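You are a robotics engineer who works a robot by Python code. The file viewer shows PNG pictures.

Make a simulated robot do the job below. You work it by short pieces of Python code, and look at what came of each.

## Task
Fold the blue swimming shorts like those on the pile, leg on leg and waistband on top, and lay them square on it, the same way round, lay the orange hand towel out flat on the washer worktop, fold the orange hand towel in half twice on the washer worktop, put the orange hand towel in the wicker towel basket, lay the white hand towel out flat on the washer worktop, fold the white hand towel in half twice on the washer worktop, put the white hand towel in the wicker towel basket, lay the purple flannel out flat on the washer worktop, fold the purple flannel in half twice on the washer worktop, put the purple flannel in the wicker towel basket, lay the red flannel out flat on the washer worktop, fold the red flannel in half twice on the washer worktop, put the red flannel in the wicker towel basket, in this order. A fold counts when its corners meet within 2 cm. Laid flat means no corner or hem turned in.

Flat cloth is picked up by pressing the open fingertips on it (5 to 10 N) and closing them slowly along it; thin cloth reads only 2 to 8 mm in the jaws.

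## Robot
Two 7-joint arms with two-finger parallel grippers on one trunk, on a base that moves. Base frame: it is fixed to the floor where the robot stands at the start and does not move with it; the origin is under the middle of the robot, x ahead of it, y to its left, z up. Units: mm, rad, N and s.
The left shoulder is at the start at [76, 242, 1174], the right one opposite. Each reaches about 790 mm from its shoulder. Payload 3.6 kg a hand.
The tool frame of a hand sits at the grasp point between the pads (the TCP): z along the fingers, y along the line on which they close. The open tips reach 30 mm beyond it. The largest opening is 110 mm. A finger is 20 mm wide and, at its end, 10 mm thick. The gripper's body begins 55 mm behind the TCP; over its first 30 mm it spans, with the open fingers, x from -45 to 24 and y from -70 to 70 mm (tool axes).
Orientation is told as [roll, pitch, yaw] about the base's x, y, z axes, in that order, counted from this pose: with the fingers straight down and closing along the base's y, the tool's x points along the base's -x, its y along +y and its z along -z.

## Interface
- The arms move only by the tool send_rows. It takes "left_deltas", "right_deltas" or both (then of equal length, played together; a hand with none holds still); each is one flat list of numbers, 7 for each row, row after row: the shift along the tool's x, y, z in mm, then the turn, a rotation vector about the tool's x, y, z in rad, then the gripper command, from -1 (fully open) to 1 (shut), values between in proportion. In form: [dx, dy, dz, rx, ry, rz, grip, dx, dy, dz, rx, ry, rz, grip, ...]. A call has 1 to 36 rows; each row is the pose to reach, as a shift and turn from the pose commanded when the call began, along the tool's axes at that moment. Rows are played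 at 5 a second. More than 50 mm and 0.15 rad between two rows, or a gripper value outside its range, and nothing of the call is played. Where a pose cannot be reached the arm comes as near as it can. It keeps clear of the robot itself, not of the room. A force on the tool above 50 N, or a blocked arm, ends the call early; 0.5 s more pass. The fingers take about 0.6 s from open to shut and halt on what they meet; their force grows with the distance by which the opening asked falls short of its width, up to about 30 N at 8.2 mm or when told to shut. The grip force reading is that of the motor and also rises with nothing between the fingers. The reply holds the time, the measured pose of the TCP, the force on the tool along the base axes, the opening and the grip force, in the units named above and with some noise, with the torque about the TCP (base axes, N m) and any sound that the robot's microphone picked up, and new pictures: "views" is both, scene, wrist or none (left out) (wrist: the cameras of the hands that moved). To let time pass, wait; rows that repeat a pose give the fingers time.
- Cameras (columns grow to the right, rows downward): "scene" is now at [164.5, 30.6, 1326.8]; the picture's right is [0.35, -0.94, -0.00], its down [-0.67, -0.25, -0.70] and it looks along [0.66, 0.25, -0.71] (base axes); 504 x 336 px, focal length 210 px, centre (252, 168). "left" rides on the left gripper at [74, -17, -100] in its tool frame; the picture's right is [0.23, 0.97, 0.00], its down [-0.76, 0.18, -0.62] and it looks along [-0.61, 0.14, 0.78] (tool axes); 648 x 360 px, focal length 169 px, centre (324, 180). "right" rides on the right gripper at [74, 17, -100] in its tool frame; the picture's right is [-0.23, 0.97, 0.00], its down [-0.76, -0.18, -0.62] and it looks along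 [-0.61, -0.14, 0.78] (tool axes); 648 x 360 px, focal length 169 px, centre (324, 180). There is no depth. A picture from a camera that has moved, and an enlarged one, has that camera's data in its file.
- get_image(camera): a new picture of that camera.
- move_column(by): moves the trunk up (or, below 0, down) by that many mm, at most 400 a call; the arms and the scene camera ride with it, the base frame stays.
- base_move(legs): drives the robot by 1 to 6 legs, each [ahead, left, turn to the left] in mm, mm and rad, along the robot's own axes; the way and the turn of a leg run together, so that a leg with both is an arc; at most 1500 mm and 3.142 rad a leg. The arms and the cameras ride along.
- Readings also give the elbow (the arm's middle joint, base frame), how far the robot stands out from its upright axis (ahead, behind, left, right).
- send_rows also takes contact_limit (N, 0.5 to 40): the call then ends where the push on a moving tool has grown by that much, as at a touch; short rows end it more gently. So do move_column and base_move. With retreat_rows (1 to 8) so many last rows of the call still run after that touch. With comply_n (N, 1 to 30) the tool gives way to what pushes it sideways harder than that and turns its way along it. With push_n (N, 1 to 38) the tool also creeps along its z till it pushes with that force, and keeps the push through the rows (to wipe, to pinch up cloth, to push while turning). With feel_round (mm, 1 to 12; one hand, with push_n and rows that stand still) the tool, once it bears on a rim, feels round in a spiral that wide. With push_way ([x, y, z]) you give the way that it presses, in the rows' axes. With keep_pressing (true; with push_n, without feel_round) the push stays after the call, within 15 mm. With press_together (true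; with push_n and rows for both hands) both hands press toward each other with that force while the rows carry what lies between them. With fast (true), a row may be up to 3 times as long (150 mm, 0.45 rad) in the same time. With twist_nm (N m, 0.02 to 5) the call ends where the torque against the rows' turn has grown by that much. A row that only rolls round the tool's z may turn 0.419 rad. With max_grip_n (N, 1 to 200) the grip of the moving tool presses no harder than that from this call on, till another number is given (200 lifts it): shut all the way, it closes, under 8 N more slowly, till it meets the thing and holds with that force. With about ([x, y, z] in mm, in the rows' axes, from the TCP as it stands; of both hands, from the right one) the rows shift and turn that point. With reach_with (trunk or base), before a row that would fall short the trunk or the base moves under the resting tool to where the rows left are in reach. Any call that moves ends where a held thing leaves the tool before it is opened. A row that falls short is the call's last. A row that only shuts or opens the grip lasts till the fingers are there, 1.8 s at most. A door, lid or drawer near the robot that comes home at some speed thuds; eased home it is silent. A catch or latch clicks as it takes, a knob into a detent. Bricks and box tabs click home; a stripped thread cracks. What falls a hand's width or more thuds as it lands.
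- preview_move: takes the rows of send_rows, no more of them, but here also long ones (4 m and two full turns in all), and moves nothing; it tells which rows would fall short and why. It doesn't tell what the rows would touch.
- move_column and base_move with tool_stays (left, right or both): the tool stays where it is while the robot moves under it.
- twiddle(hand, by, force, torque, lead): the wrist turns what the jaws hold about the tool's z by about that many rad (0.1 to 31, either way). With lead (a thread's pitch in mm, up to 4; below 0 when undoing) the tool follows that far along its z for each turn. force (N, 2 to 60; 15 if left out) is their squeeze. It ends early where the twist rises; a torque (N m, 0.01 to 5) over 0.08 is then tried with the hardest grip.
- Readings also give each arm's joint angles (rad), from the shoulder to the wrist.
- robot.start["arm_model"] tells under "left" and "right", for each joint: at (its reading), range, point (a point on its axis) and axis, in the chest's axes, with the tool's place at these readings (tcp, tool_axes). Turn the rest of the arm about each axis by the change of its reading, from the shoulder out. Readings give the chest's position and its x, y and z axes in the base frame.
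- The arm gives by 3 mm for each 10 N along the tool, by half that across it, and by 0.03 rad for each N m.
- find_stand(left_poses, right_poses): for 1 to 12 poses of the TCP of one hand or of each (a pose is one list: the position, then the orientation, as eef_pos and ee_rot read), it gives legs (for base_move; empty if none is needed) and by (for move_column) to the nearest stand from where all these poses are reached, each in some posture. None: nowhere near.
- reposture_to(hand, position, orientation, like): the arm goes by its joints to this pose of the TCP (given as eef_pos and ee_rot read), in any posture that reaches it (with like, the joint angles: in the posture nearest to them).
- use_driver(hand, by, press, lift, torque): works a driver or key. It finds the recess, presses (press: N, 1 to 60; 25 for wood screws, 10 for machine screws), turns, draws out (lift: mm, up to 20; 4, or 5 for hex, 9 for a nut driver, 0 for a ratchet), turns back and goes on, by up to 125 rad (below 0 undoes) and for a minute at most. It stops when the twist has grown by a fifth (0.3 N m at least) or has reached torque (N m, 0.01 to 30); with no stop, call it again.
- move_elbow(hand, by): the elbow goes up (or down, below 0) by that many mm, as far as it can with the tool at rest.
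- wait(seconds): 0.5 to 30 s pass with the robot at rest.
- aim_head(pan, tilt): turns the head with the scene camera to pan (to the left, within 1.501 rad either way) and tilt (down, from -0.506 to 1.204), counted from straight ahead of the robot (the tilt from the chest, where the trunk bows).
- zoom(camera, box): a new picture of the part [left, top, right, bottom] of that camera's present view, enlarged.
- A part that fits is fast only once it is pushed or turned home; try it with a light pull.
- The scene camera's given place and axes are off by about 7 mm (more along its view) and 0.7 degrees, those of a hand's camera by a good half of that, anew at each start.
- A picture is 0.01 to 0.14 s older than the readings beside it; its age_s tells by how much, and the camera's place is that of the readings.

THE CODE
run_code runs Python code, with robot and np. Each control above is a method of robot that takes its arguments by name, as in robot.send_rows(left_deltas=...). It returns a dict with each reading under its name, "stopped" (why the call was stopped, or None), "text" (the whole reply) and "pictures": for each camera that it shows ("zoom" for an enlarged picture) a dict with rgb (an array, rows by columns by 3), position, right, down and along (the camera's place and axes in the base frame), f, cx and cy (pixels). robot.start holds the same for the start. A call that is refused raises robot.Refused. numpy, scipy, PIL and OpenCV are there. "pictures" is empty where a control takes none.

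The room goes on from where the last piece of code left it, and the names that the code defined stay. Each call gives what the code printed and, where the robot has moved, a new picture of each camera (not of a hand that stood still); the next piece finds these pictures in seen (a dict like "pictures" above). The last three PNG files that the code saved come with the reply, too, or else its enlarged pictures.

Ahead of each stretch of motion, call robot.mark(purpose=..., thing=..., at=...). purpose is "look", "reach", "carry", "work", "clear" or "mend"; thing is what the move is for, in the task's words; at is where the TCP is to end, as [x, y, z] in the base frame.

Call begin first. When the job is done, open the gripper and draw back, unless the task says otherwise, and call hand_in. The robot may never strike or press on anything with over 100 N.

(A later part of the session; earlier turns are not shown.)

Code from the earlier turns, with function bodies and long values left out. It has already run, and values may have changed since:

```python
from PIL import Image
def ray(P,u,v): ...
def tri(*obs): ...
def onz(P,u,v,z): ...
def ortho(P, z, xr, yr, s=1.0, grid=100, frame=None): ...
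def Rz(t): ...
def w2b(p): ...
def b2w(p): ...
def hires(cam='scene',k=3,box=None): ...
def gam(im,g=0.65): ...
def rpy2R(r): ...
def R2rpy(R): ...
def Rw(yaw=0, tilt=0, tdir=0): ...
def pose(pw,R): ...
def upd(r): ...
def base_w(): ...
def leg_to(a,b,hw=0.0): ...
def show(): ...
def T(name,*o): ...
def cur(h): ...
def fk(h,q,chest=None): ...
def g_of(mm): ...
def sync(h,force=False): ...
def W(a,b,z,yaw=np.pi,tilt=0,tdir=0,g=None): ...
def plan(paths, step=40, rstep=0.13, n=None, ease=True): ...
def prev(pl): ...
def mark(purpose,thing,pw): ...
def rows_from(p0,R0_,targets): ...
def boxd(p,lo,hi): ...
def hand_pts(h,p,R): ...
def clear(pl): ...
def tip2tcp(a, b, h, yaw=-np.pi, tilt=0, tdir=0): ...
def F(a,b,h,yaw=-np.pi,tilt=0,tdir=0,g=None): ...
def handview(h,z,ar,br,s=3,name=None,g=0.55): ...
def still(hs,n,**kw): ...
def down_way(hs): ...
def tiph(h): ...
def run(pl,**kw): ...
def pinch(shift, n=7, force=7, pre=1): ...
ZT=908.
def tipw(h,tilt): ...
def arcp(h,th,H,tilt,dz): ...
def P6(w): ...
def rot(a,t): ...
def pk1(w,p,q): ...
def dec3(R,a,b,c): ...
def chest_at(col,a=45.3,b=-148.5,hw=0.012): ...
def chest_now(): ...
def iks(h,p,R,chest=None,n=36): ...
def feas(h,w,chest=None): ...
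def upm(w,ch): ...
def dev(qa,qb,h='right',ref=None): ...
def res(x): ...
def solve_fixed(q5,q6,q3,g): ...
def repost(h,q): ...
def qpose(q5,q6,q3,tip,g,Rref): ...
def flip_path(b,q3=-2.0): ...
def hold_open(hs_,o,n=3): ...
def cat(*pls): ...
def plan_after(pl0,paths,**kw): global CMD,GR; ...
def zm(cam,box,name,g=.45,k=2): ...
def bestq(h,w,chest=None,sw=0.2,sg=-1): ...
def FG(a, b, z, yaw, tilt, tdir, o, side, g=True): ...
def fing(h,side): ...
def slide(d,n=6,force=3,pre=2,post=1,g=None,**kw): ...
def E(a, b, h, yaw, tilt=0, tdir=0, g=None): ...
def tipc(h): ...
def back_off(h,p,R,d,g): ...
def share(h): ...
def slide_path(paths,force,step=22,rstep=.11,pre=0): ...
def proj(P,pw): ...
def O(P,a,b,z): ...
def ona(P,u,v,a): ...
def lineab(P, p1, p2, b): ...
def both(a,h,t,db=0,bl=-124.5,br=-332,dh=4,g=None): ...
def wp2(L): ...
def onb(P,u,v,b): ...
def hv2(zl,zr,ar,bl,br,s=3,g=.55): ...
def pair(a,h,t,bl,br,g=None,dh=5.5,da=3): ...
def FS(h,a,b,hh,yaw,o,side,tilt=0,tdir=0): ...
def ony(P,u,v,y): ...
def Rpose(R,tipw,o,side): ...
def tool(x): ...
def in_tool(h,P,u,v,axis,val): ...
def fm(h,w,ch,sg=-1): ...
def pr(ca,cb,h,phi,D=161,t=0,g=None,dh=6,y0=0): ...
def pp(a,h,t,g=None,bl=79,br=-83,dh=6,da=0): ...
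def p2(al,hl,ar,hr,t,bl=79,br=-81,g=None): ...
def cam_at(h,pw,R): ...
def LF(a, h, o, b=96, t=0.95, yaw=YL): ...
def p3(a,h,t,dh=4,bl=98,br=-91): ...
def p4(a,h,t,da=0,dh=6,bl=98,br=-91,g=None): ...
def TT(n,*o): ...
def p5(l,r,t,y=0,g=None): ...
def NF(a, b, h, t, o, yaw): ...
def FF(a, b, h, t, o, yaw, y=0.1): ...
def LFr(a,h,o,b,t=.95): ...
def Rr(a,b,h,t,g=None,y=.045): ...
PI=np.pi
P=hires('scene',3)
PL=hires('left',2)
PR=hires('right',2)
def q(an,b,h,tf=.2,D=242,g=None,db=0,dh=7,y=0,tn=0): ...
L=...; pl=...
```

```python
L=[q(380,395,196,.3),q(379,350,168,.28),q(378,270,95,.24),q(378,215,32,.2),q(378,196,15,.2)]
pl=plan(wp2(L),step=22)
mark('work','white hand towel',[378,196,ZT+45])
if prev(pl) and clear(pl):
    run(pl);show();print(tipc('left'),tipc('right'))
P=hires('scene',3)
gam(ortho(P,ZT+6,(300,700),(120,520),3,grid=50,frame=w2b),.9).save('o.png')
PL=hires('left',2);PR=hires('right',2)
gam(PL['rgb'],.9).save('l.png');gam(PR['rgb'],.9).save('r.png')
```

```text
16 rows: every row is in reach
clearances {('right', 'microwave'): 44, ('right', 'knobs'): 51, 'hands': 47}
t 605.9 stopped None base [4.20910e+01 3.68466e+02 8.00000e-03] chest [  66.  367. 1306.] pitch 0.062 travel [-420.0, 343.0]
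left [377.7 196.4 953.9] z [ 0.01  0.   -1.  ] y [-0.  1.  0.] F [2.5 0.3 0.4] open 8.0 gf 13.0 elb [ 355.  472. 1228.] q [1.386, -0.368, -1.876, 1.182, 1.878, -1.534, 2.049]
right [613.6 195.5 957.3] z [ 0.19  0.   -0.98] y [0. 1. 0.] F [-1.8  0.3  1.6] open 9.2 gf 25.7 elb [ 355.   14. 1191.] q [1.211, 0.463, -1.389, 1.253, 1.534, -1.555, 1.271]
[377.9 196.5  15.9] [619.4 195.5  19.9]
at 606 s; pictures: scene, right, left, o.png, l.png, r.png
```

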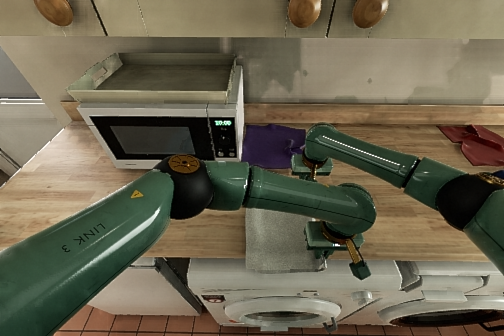

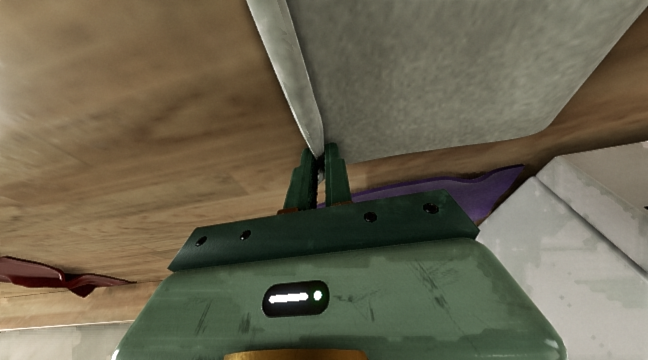

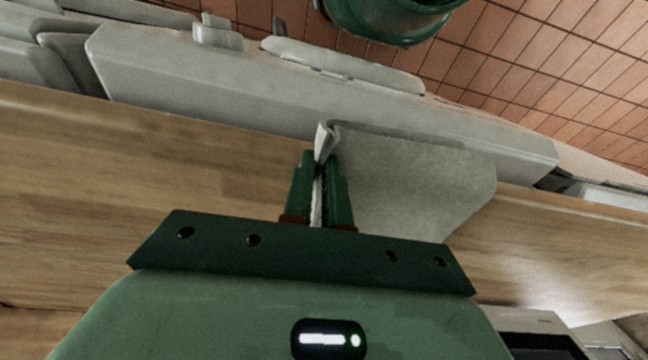

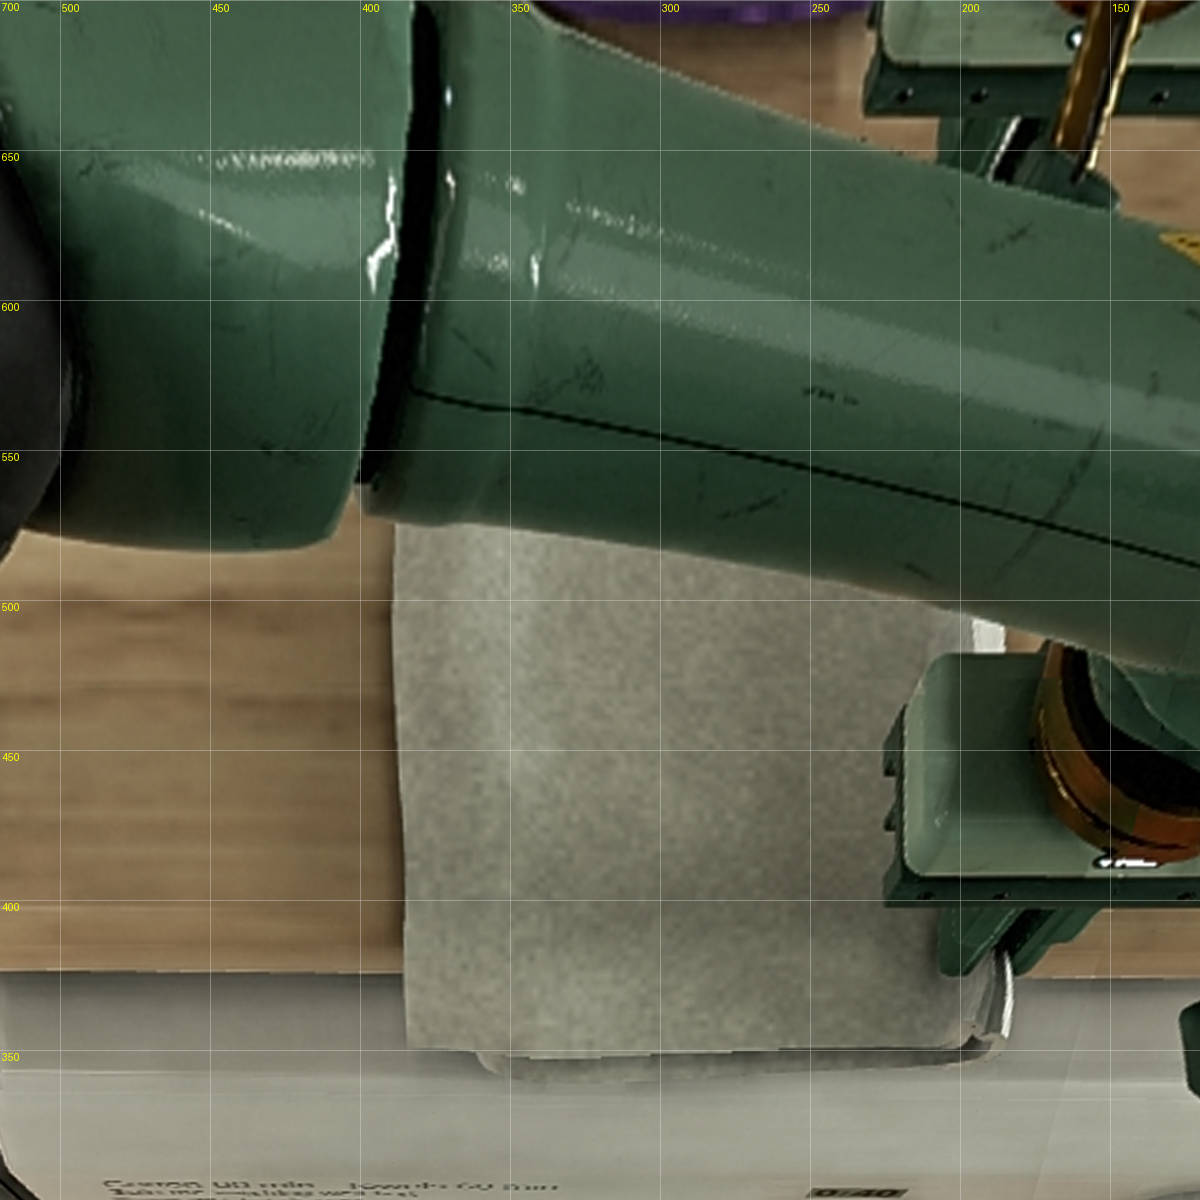

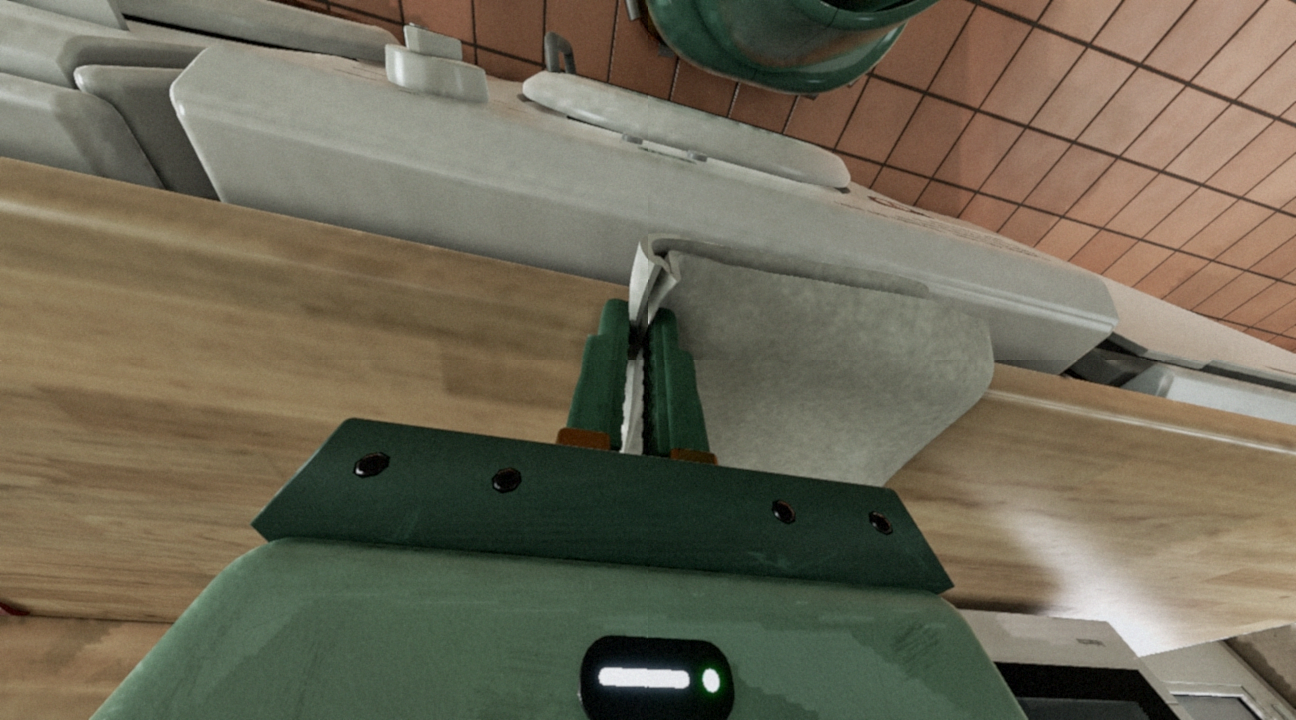

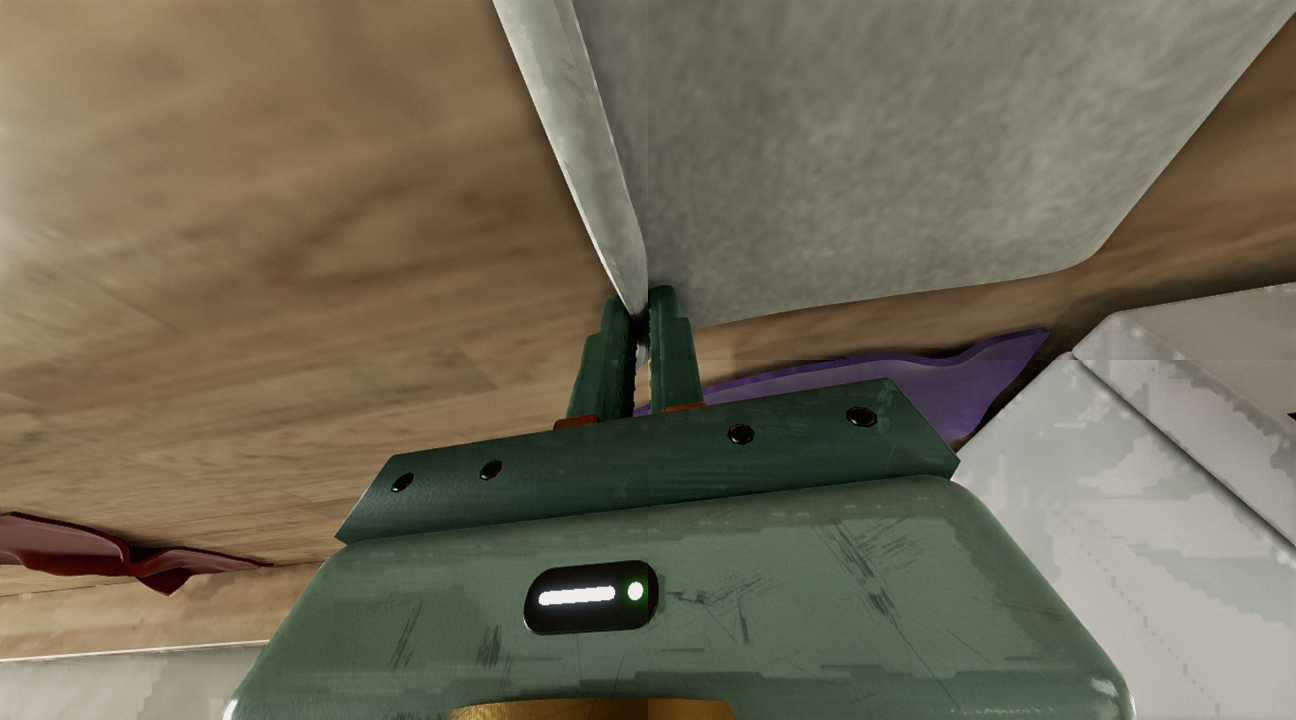

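```python
zm('left',[420,120,528,210],'l.png',.7,2);zm('right',[500,90,608,150],'r.png',.7,2);zm('scene',[235,245,295,285],'s.png',.8,2.5)
```

```text
at 606 s; pictures: l.png, r.png, s.png
```

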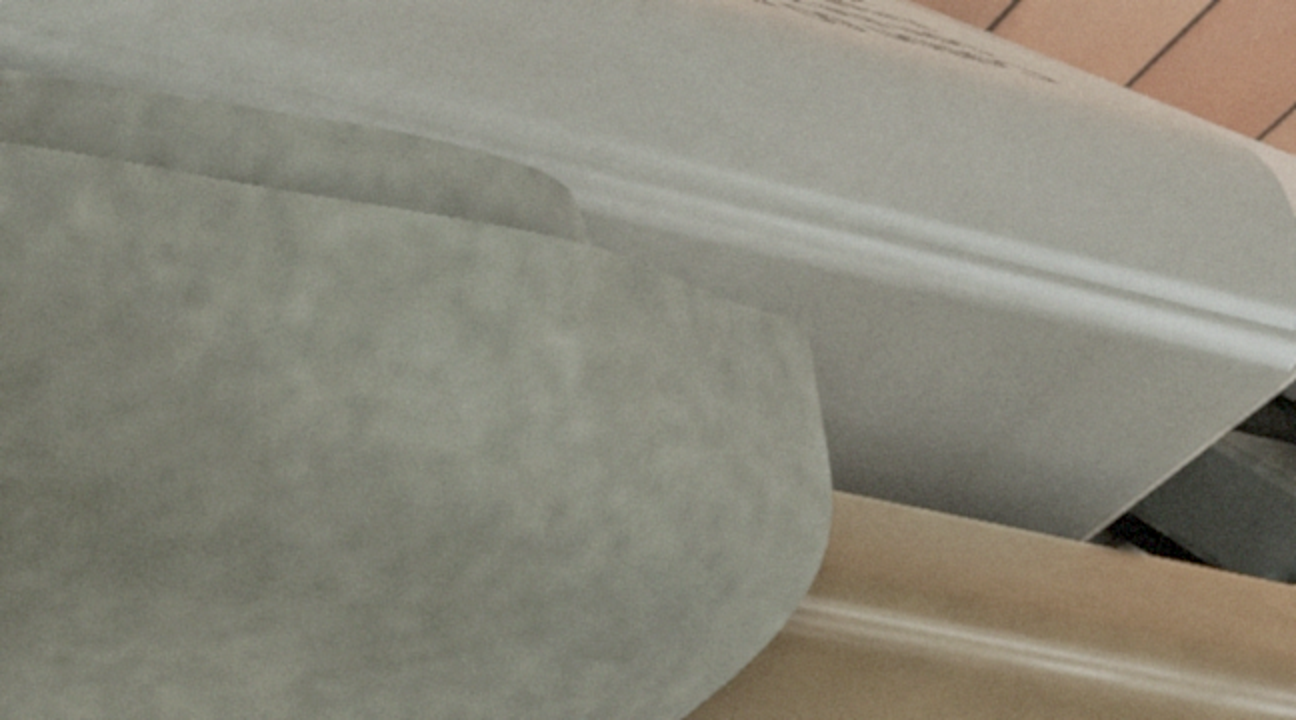

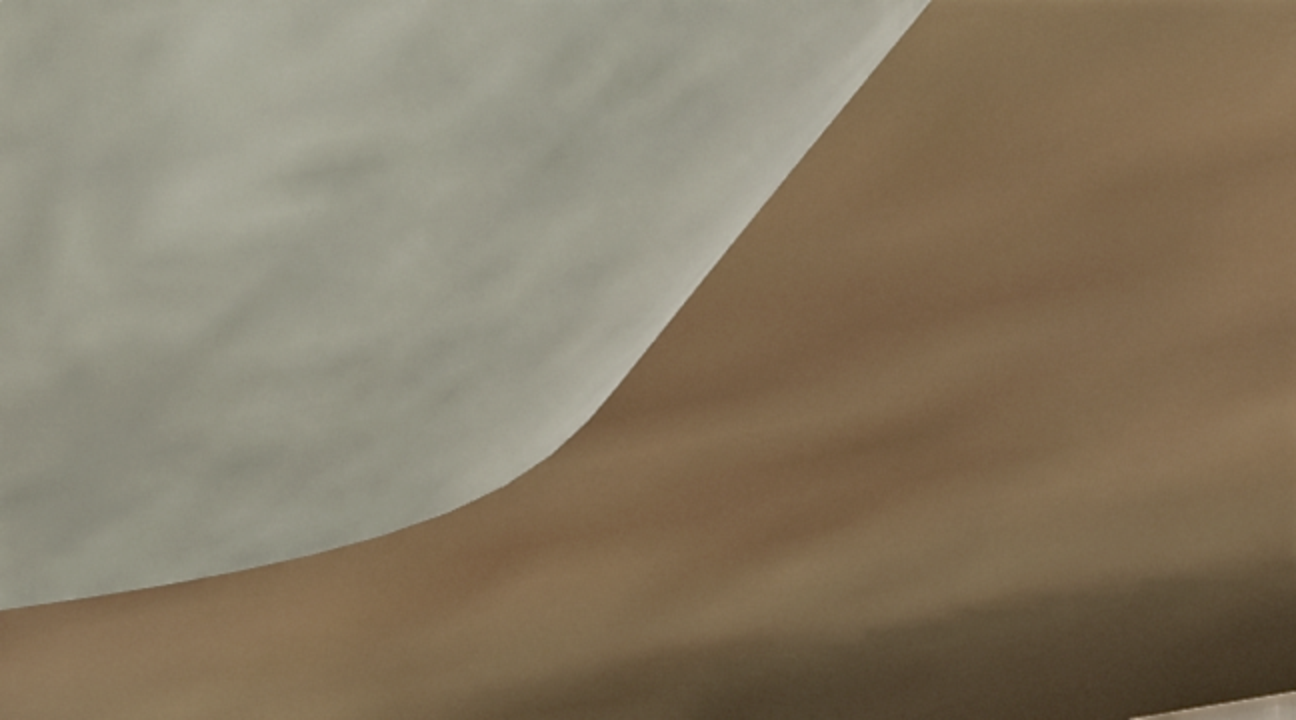

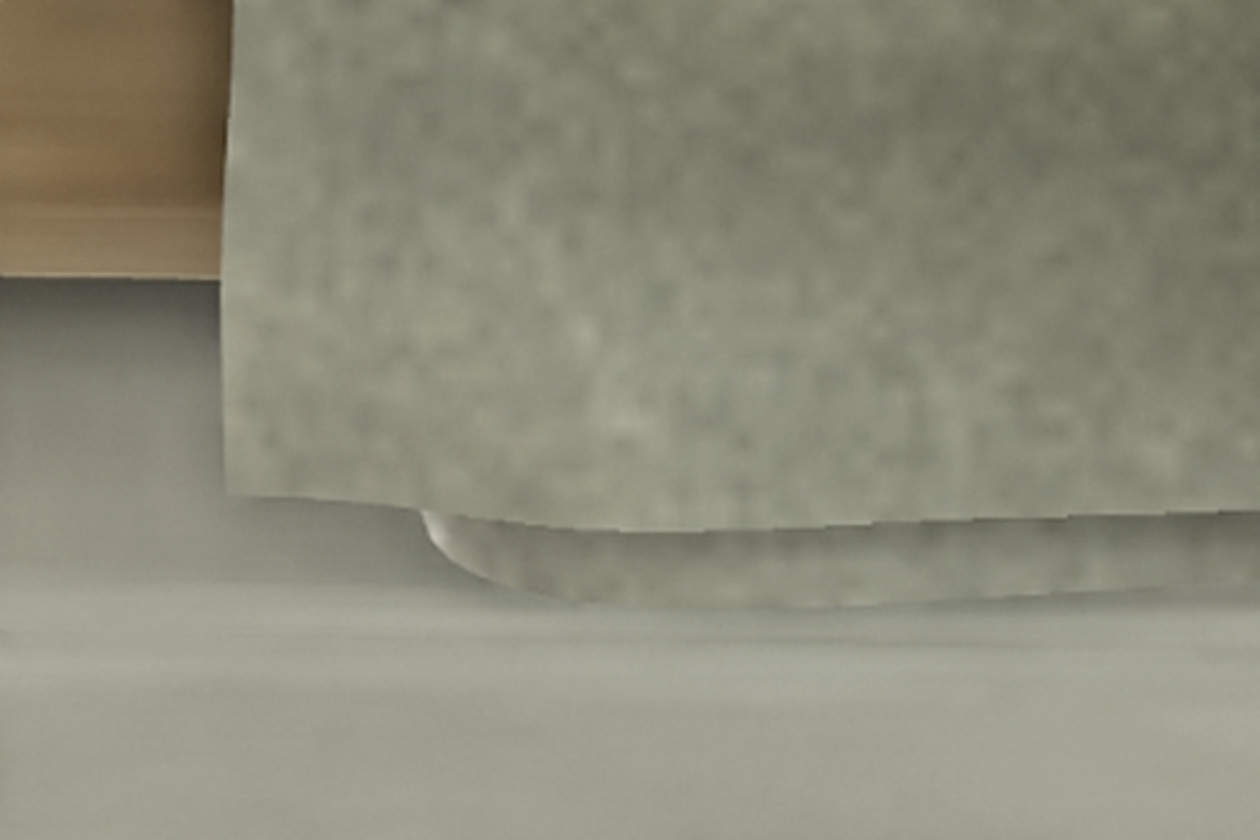

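```python
mark('mend','white hand towel',[378,56,ZT+45])
r=upd(robot.base_move(legs=[leg_to(42,228,0.004)]));sync('left',True);sync('right',True);show();print(tipc('left'),tipc('right'))
P=hires('scene',3)
gam(ortho(P,ZT+6,(300,700),(-20,380),3,grid=50,frame=w2b),.9).save('o.png')
PL=hires('left',2);PR=hires('right',2)
gam(PL['rgb'],.9).save('l.png');gam(PR['rgb'],.9).save('r.png')
```

```text
t 607.7 stopped None base [ 4.21870e+01  2.24912e+02 -1.00000e-03] chest [  65.  225. 1306.] pitch 0.062 travel [-420.0, 343.0]
left [376.1  52.6 953.4] z [ 0. -0. -1.] y [ 0.  1. -0.] F [ 2.6 -0.1  0.4] open 8.0 gf 13.8 elb [ 356.  331. 1228.] q [1.386, -0.367, -1.876, 1.185, 1.874, -1.531, 2.049]
right [612.1  50.6 956.9] z [ 0.19  0.   -0.98] y [0. 1. 0.] F [-1.8  0.3  1.7] open 9.2 gf 25.5 elb [ 354. -129. 1191.] q [1.211, 0.463, -1.389, 1.255, 1.532, -1.555, 1.272]
[376.3  52.6  15.4] [617.9  50.6  19.5]
at 608 s; pictures: scene, right, left, o.png, l.png, r.png
```

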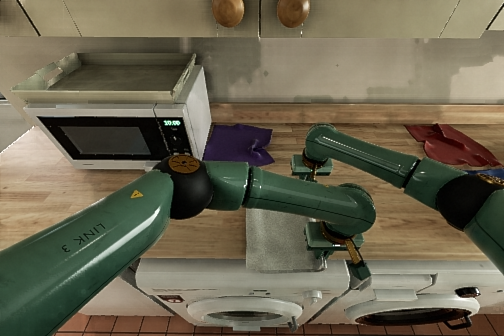

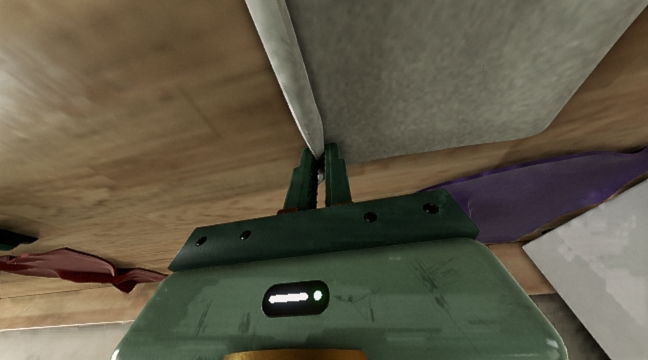

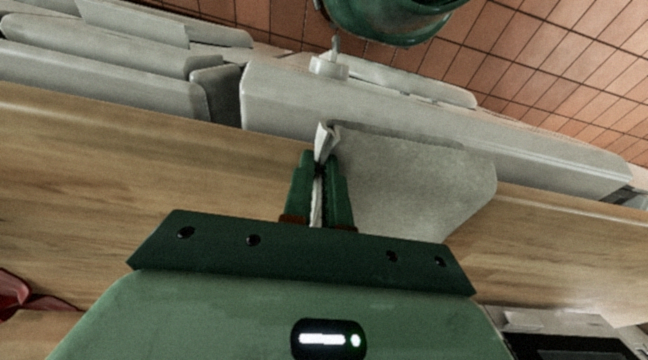

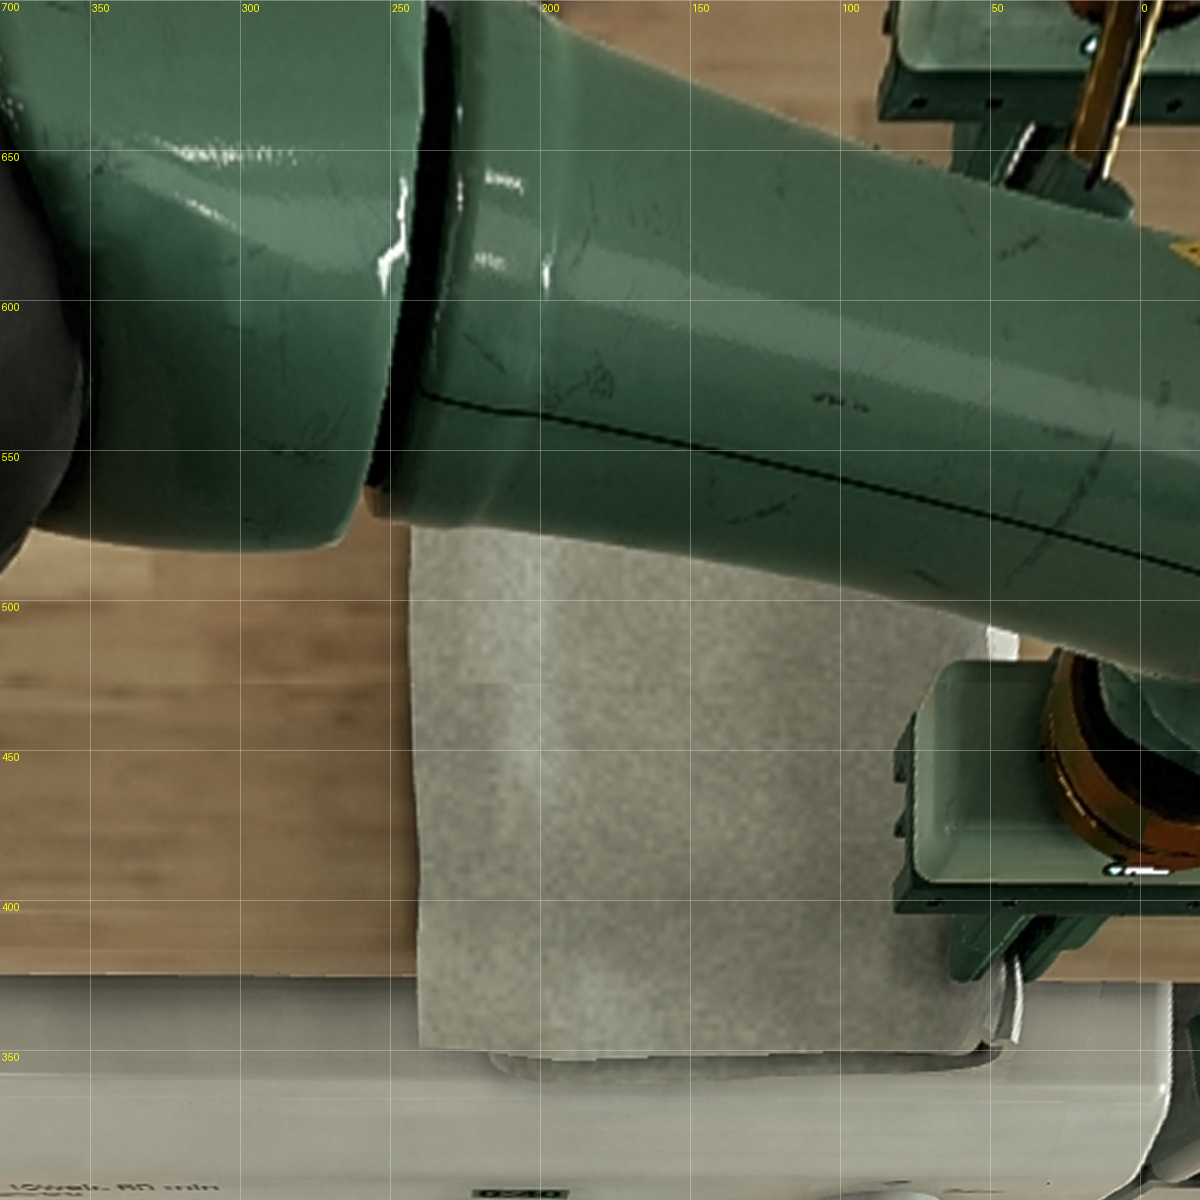

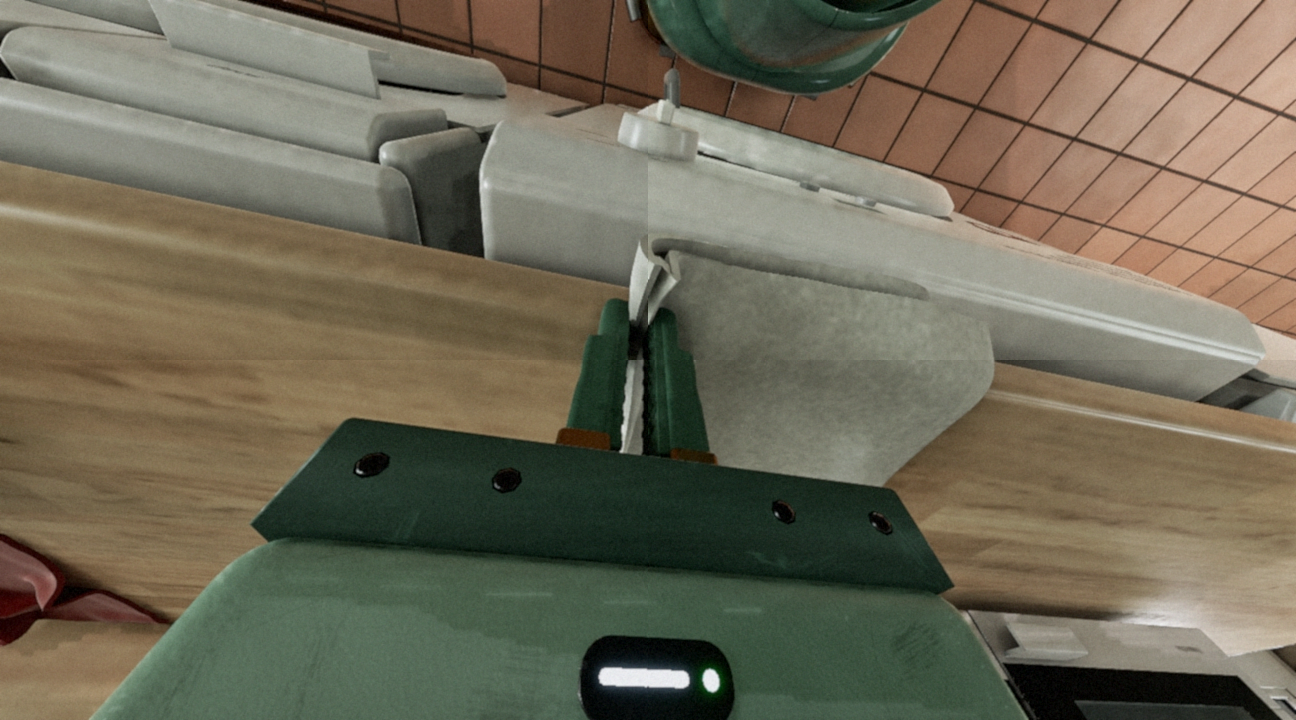

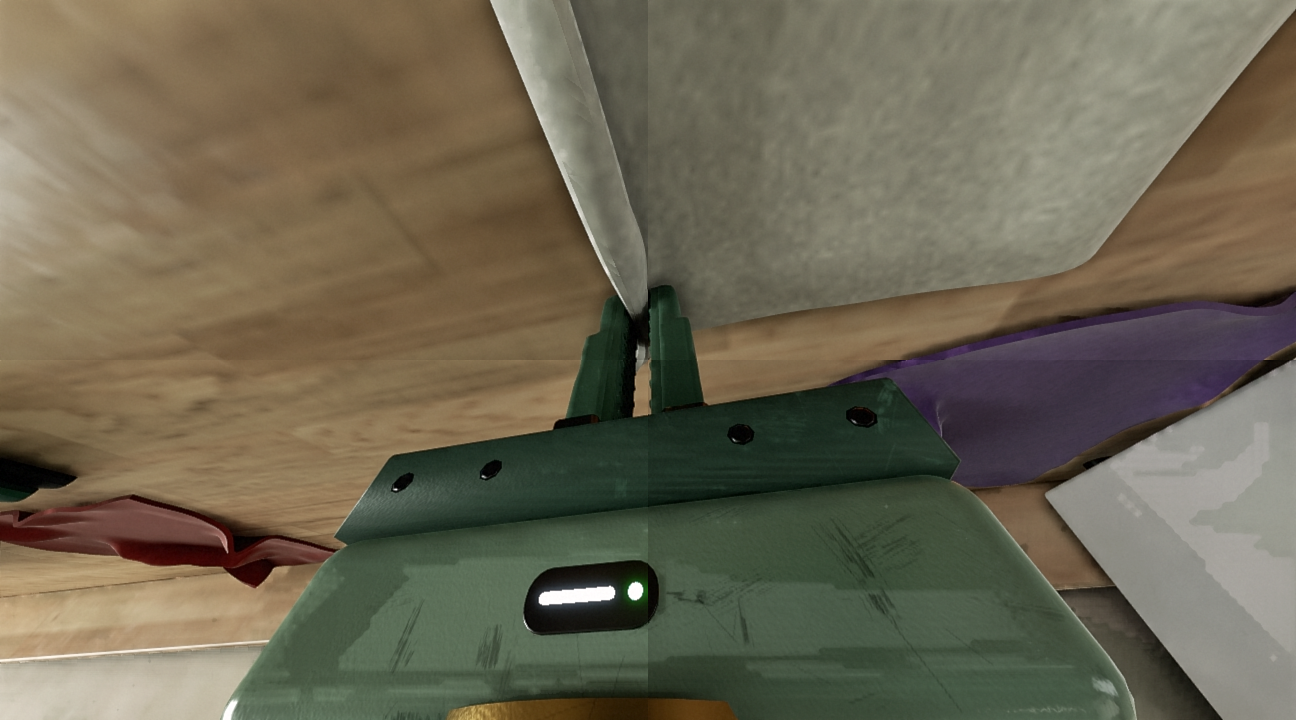

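```python
L=[q(377,100,90,.24),q(377,180,175,.32),q(377,250,228,.38),q(377,280,238,.38)]
pl=plan(wp2(L),step=28)
mark('mend','white hand towel',[377,280,ZT+268])
if prev(pl) and clear(pl):
    run(pl);show();print(tipc('left'),tipc('right'))
    P=hires('scene',3);gam(P['rgb'][300:900,450:1150],.9).resize((1400,1200),Image.BICUBIC).save('s.png')
    PL=hires('left',2);PR=hires('right',2)
    gam(PL['rgb'],.9).save('l.png');gam(PR['rgb'],.9).save('r.png')
```

```text
14 rows: every row is in reach
clearances {('right', 'knobs'): 38, 'hands': 40}
t 611.0 stopped None base [ 4.21160e+01  2.25354e+02 -1.00000e-03] chest [  66.  226. 1306.] pitch 0.062 travel [-420.0, 343.0]
left [ 376.8  282.2 1175.8] z [-0. -0. -1.] y [ 0.  1. -0.] F [ 1.7 -0.2 -0.1] open 8.0 gf 14.0 elb [ 367.  571. 1391.] q [1.937, 0.428, -1.67, 2.096, 2.367, -1.752, 2.178]
right [ 608.2  281.6 1181.3] z [ 0.37  0.   -0.93] y [0. 1. 0.] F [-1.   0.1  0.1] open 9.0 gf 25.2 elb [ 394.   33. 1312.] q [1.635, -0.065, -1.379, 1.093, 1.761, -1.92, 1.742]
[376.8 282.1 237.8] [619.4 281.7 245.4]
at 614 s; pictures: scene, right, left, s.png, l.png, r.png
```

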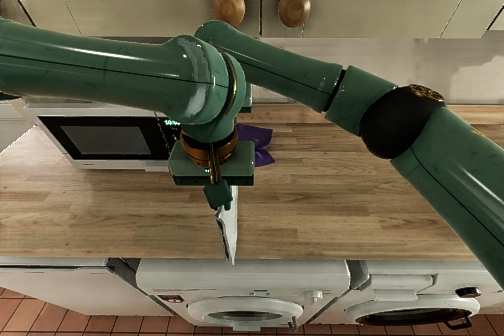

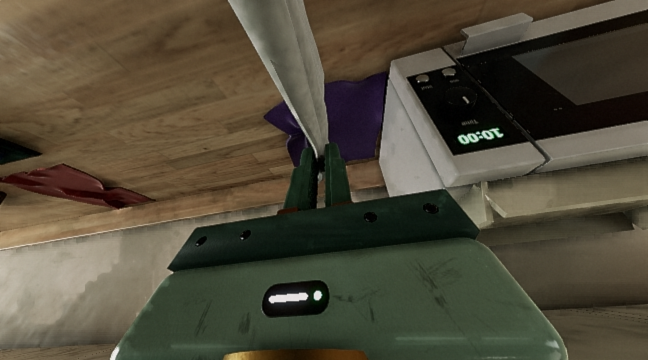

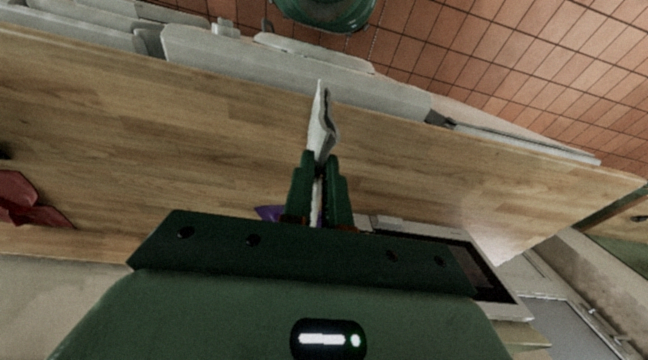

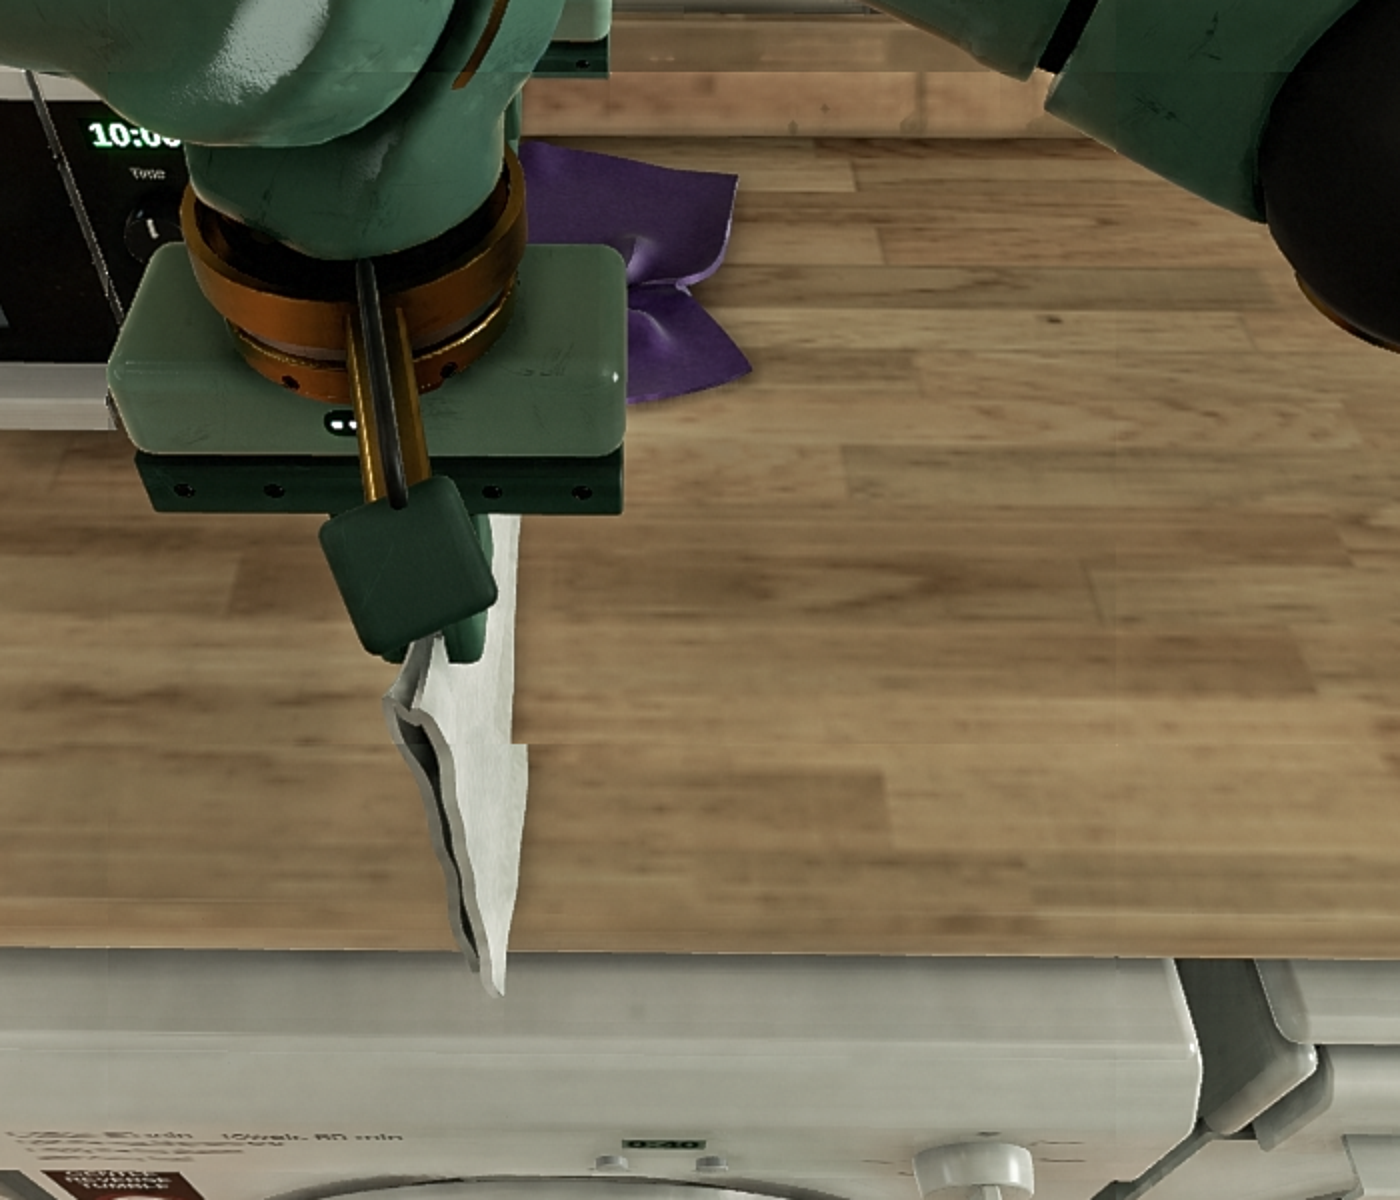

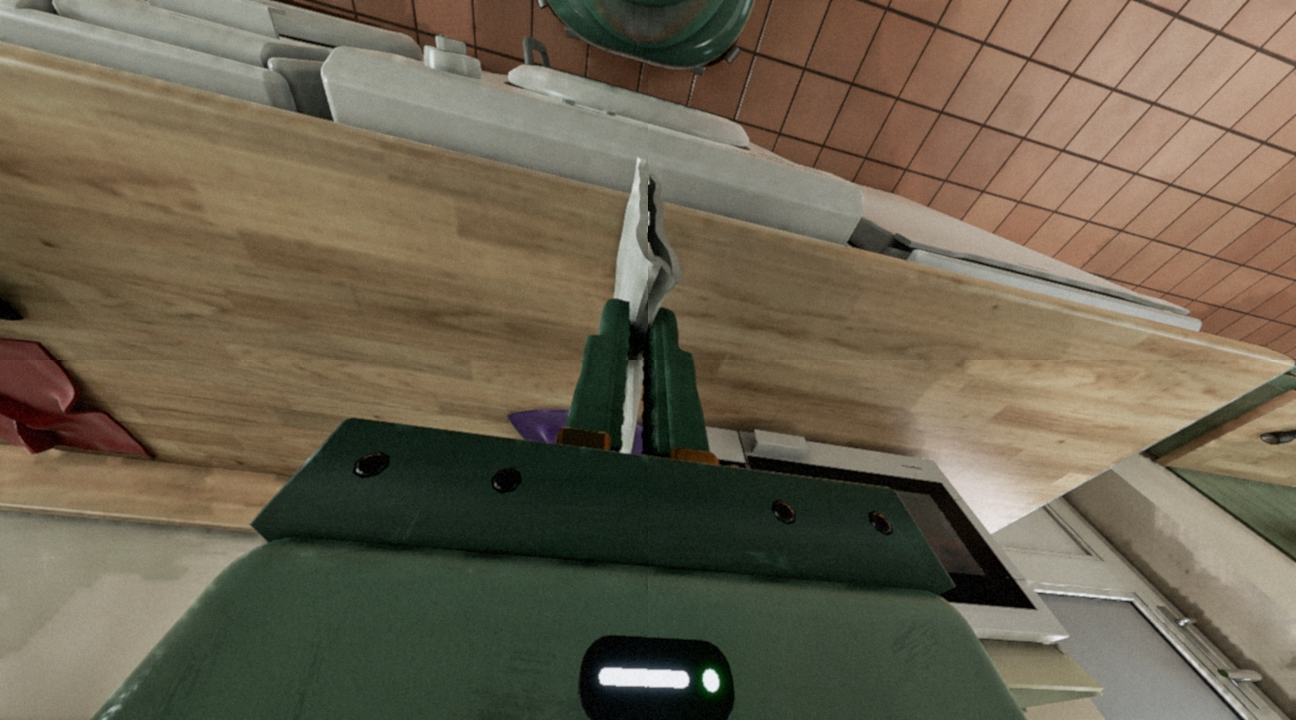

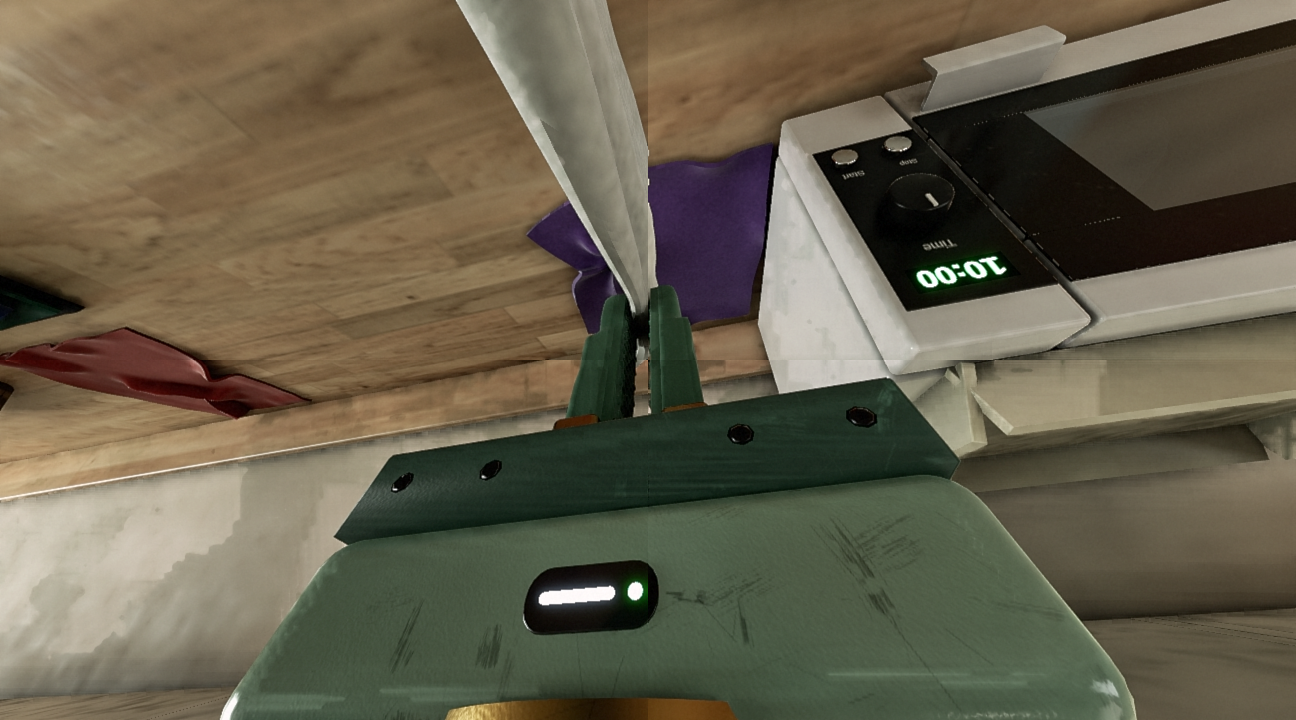

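```python
P=hires('scene',3);gam(P['rgb'][300:900,450:1150],.9).resize((1400,1200),Image.BICUBIC).save('s.png')
zm('left',[270,60,378,160],'l.png',.9,2)
L=[q(377,266,223,.37),q(377,232,208,.35),q(377,186,186,.32),q(377,108,106,.25),q(377,54,38,.2),q(377,34,15,.2)]
pl=plan(wp2(L),step=22);prev(pl);clear(pl)
print([ (b2w(p)-[0,0,ZT+30]).round()[1:].tolist() for p,R,g in pl['left']])
```

```text
17 rows: every row is in reach
clearances {('right', 'knobs'): 37, 'hands': 40}
[[272.0, 228.0], [254.0, 217.0], [233.0, 209.0], [213.0, 200.0], [194.0, 191.0], [176.0, 179.0], [160.0, 165.0], [145.0, 150.0], [131.0, 133.0], [117.0, 116.0], [103.0, 100.0], [89.0, 83.0], [76.0, 66.0], [63.0, 49.0], [49.0, 32.0], [39.0, 21.0], [34.0, 15.0]]
at 614 s; pictures: scene, s.png, l.png
```

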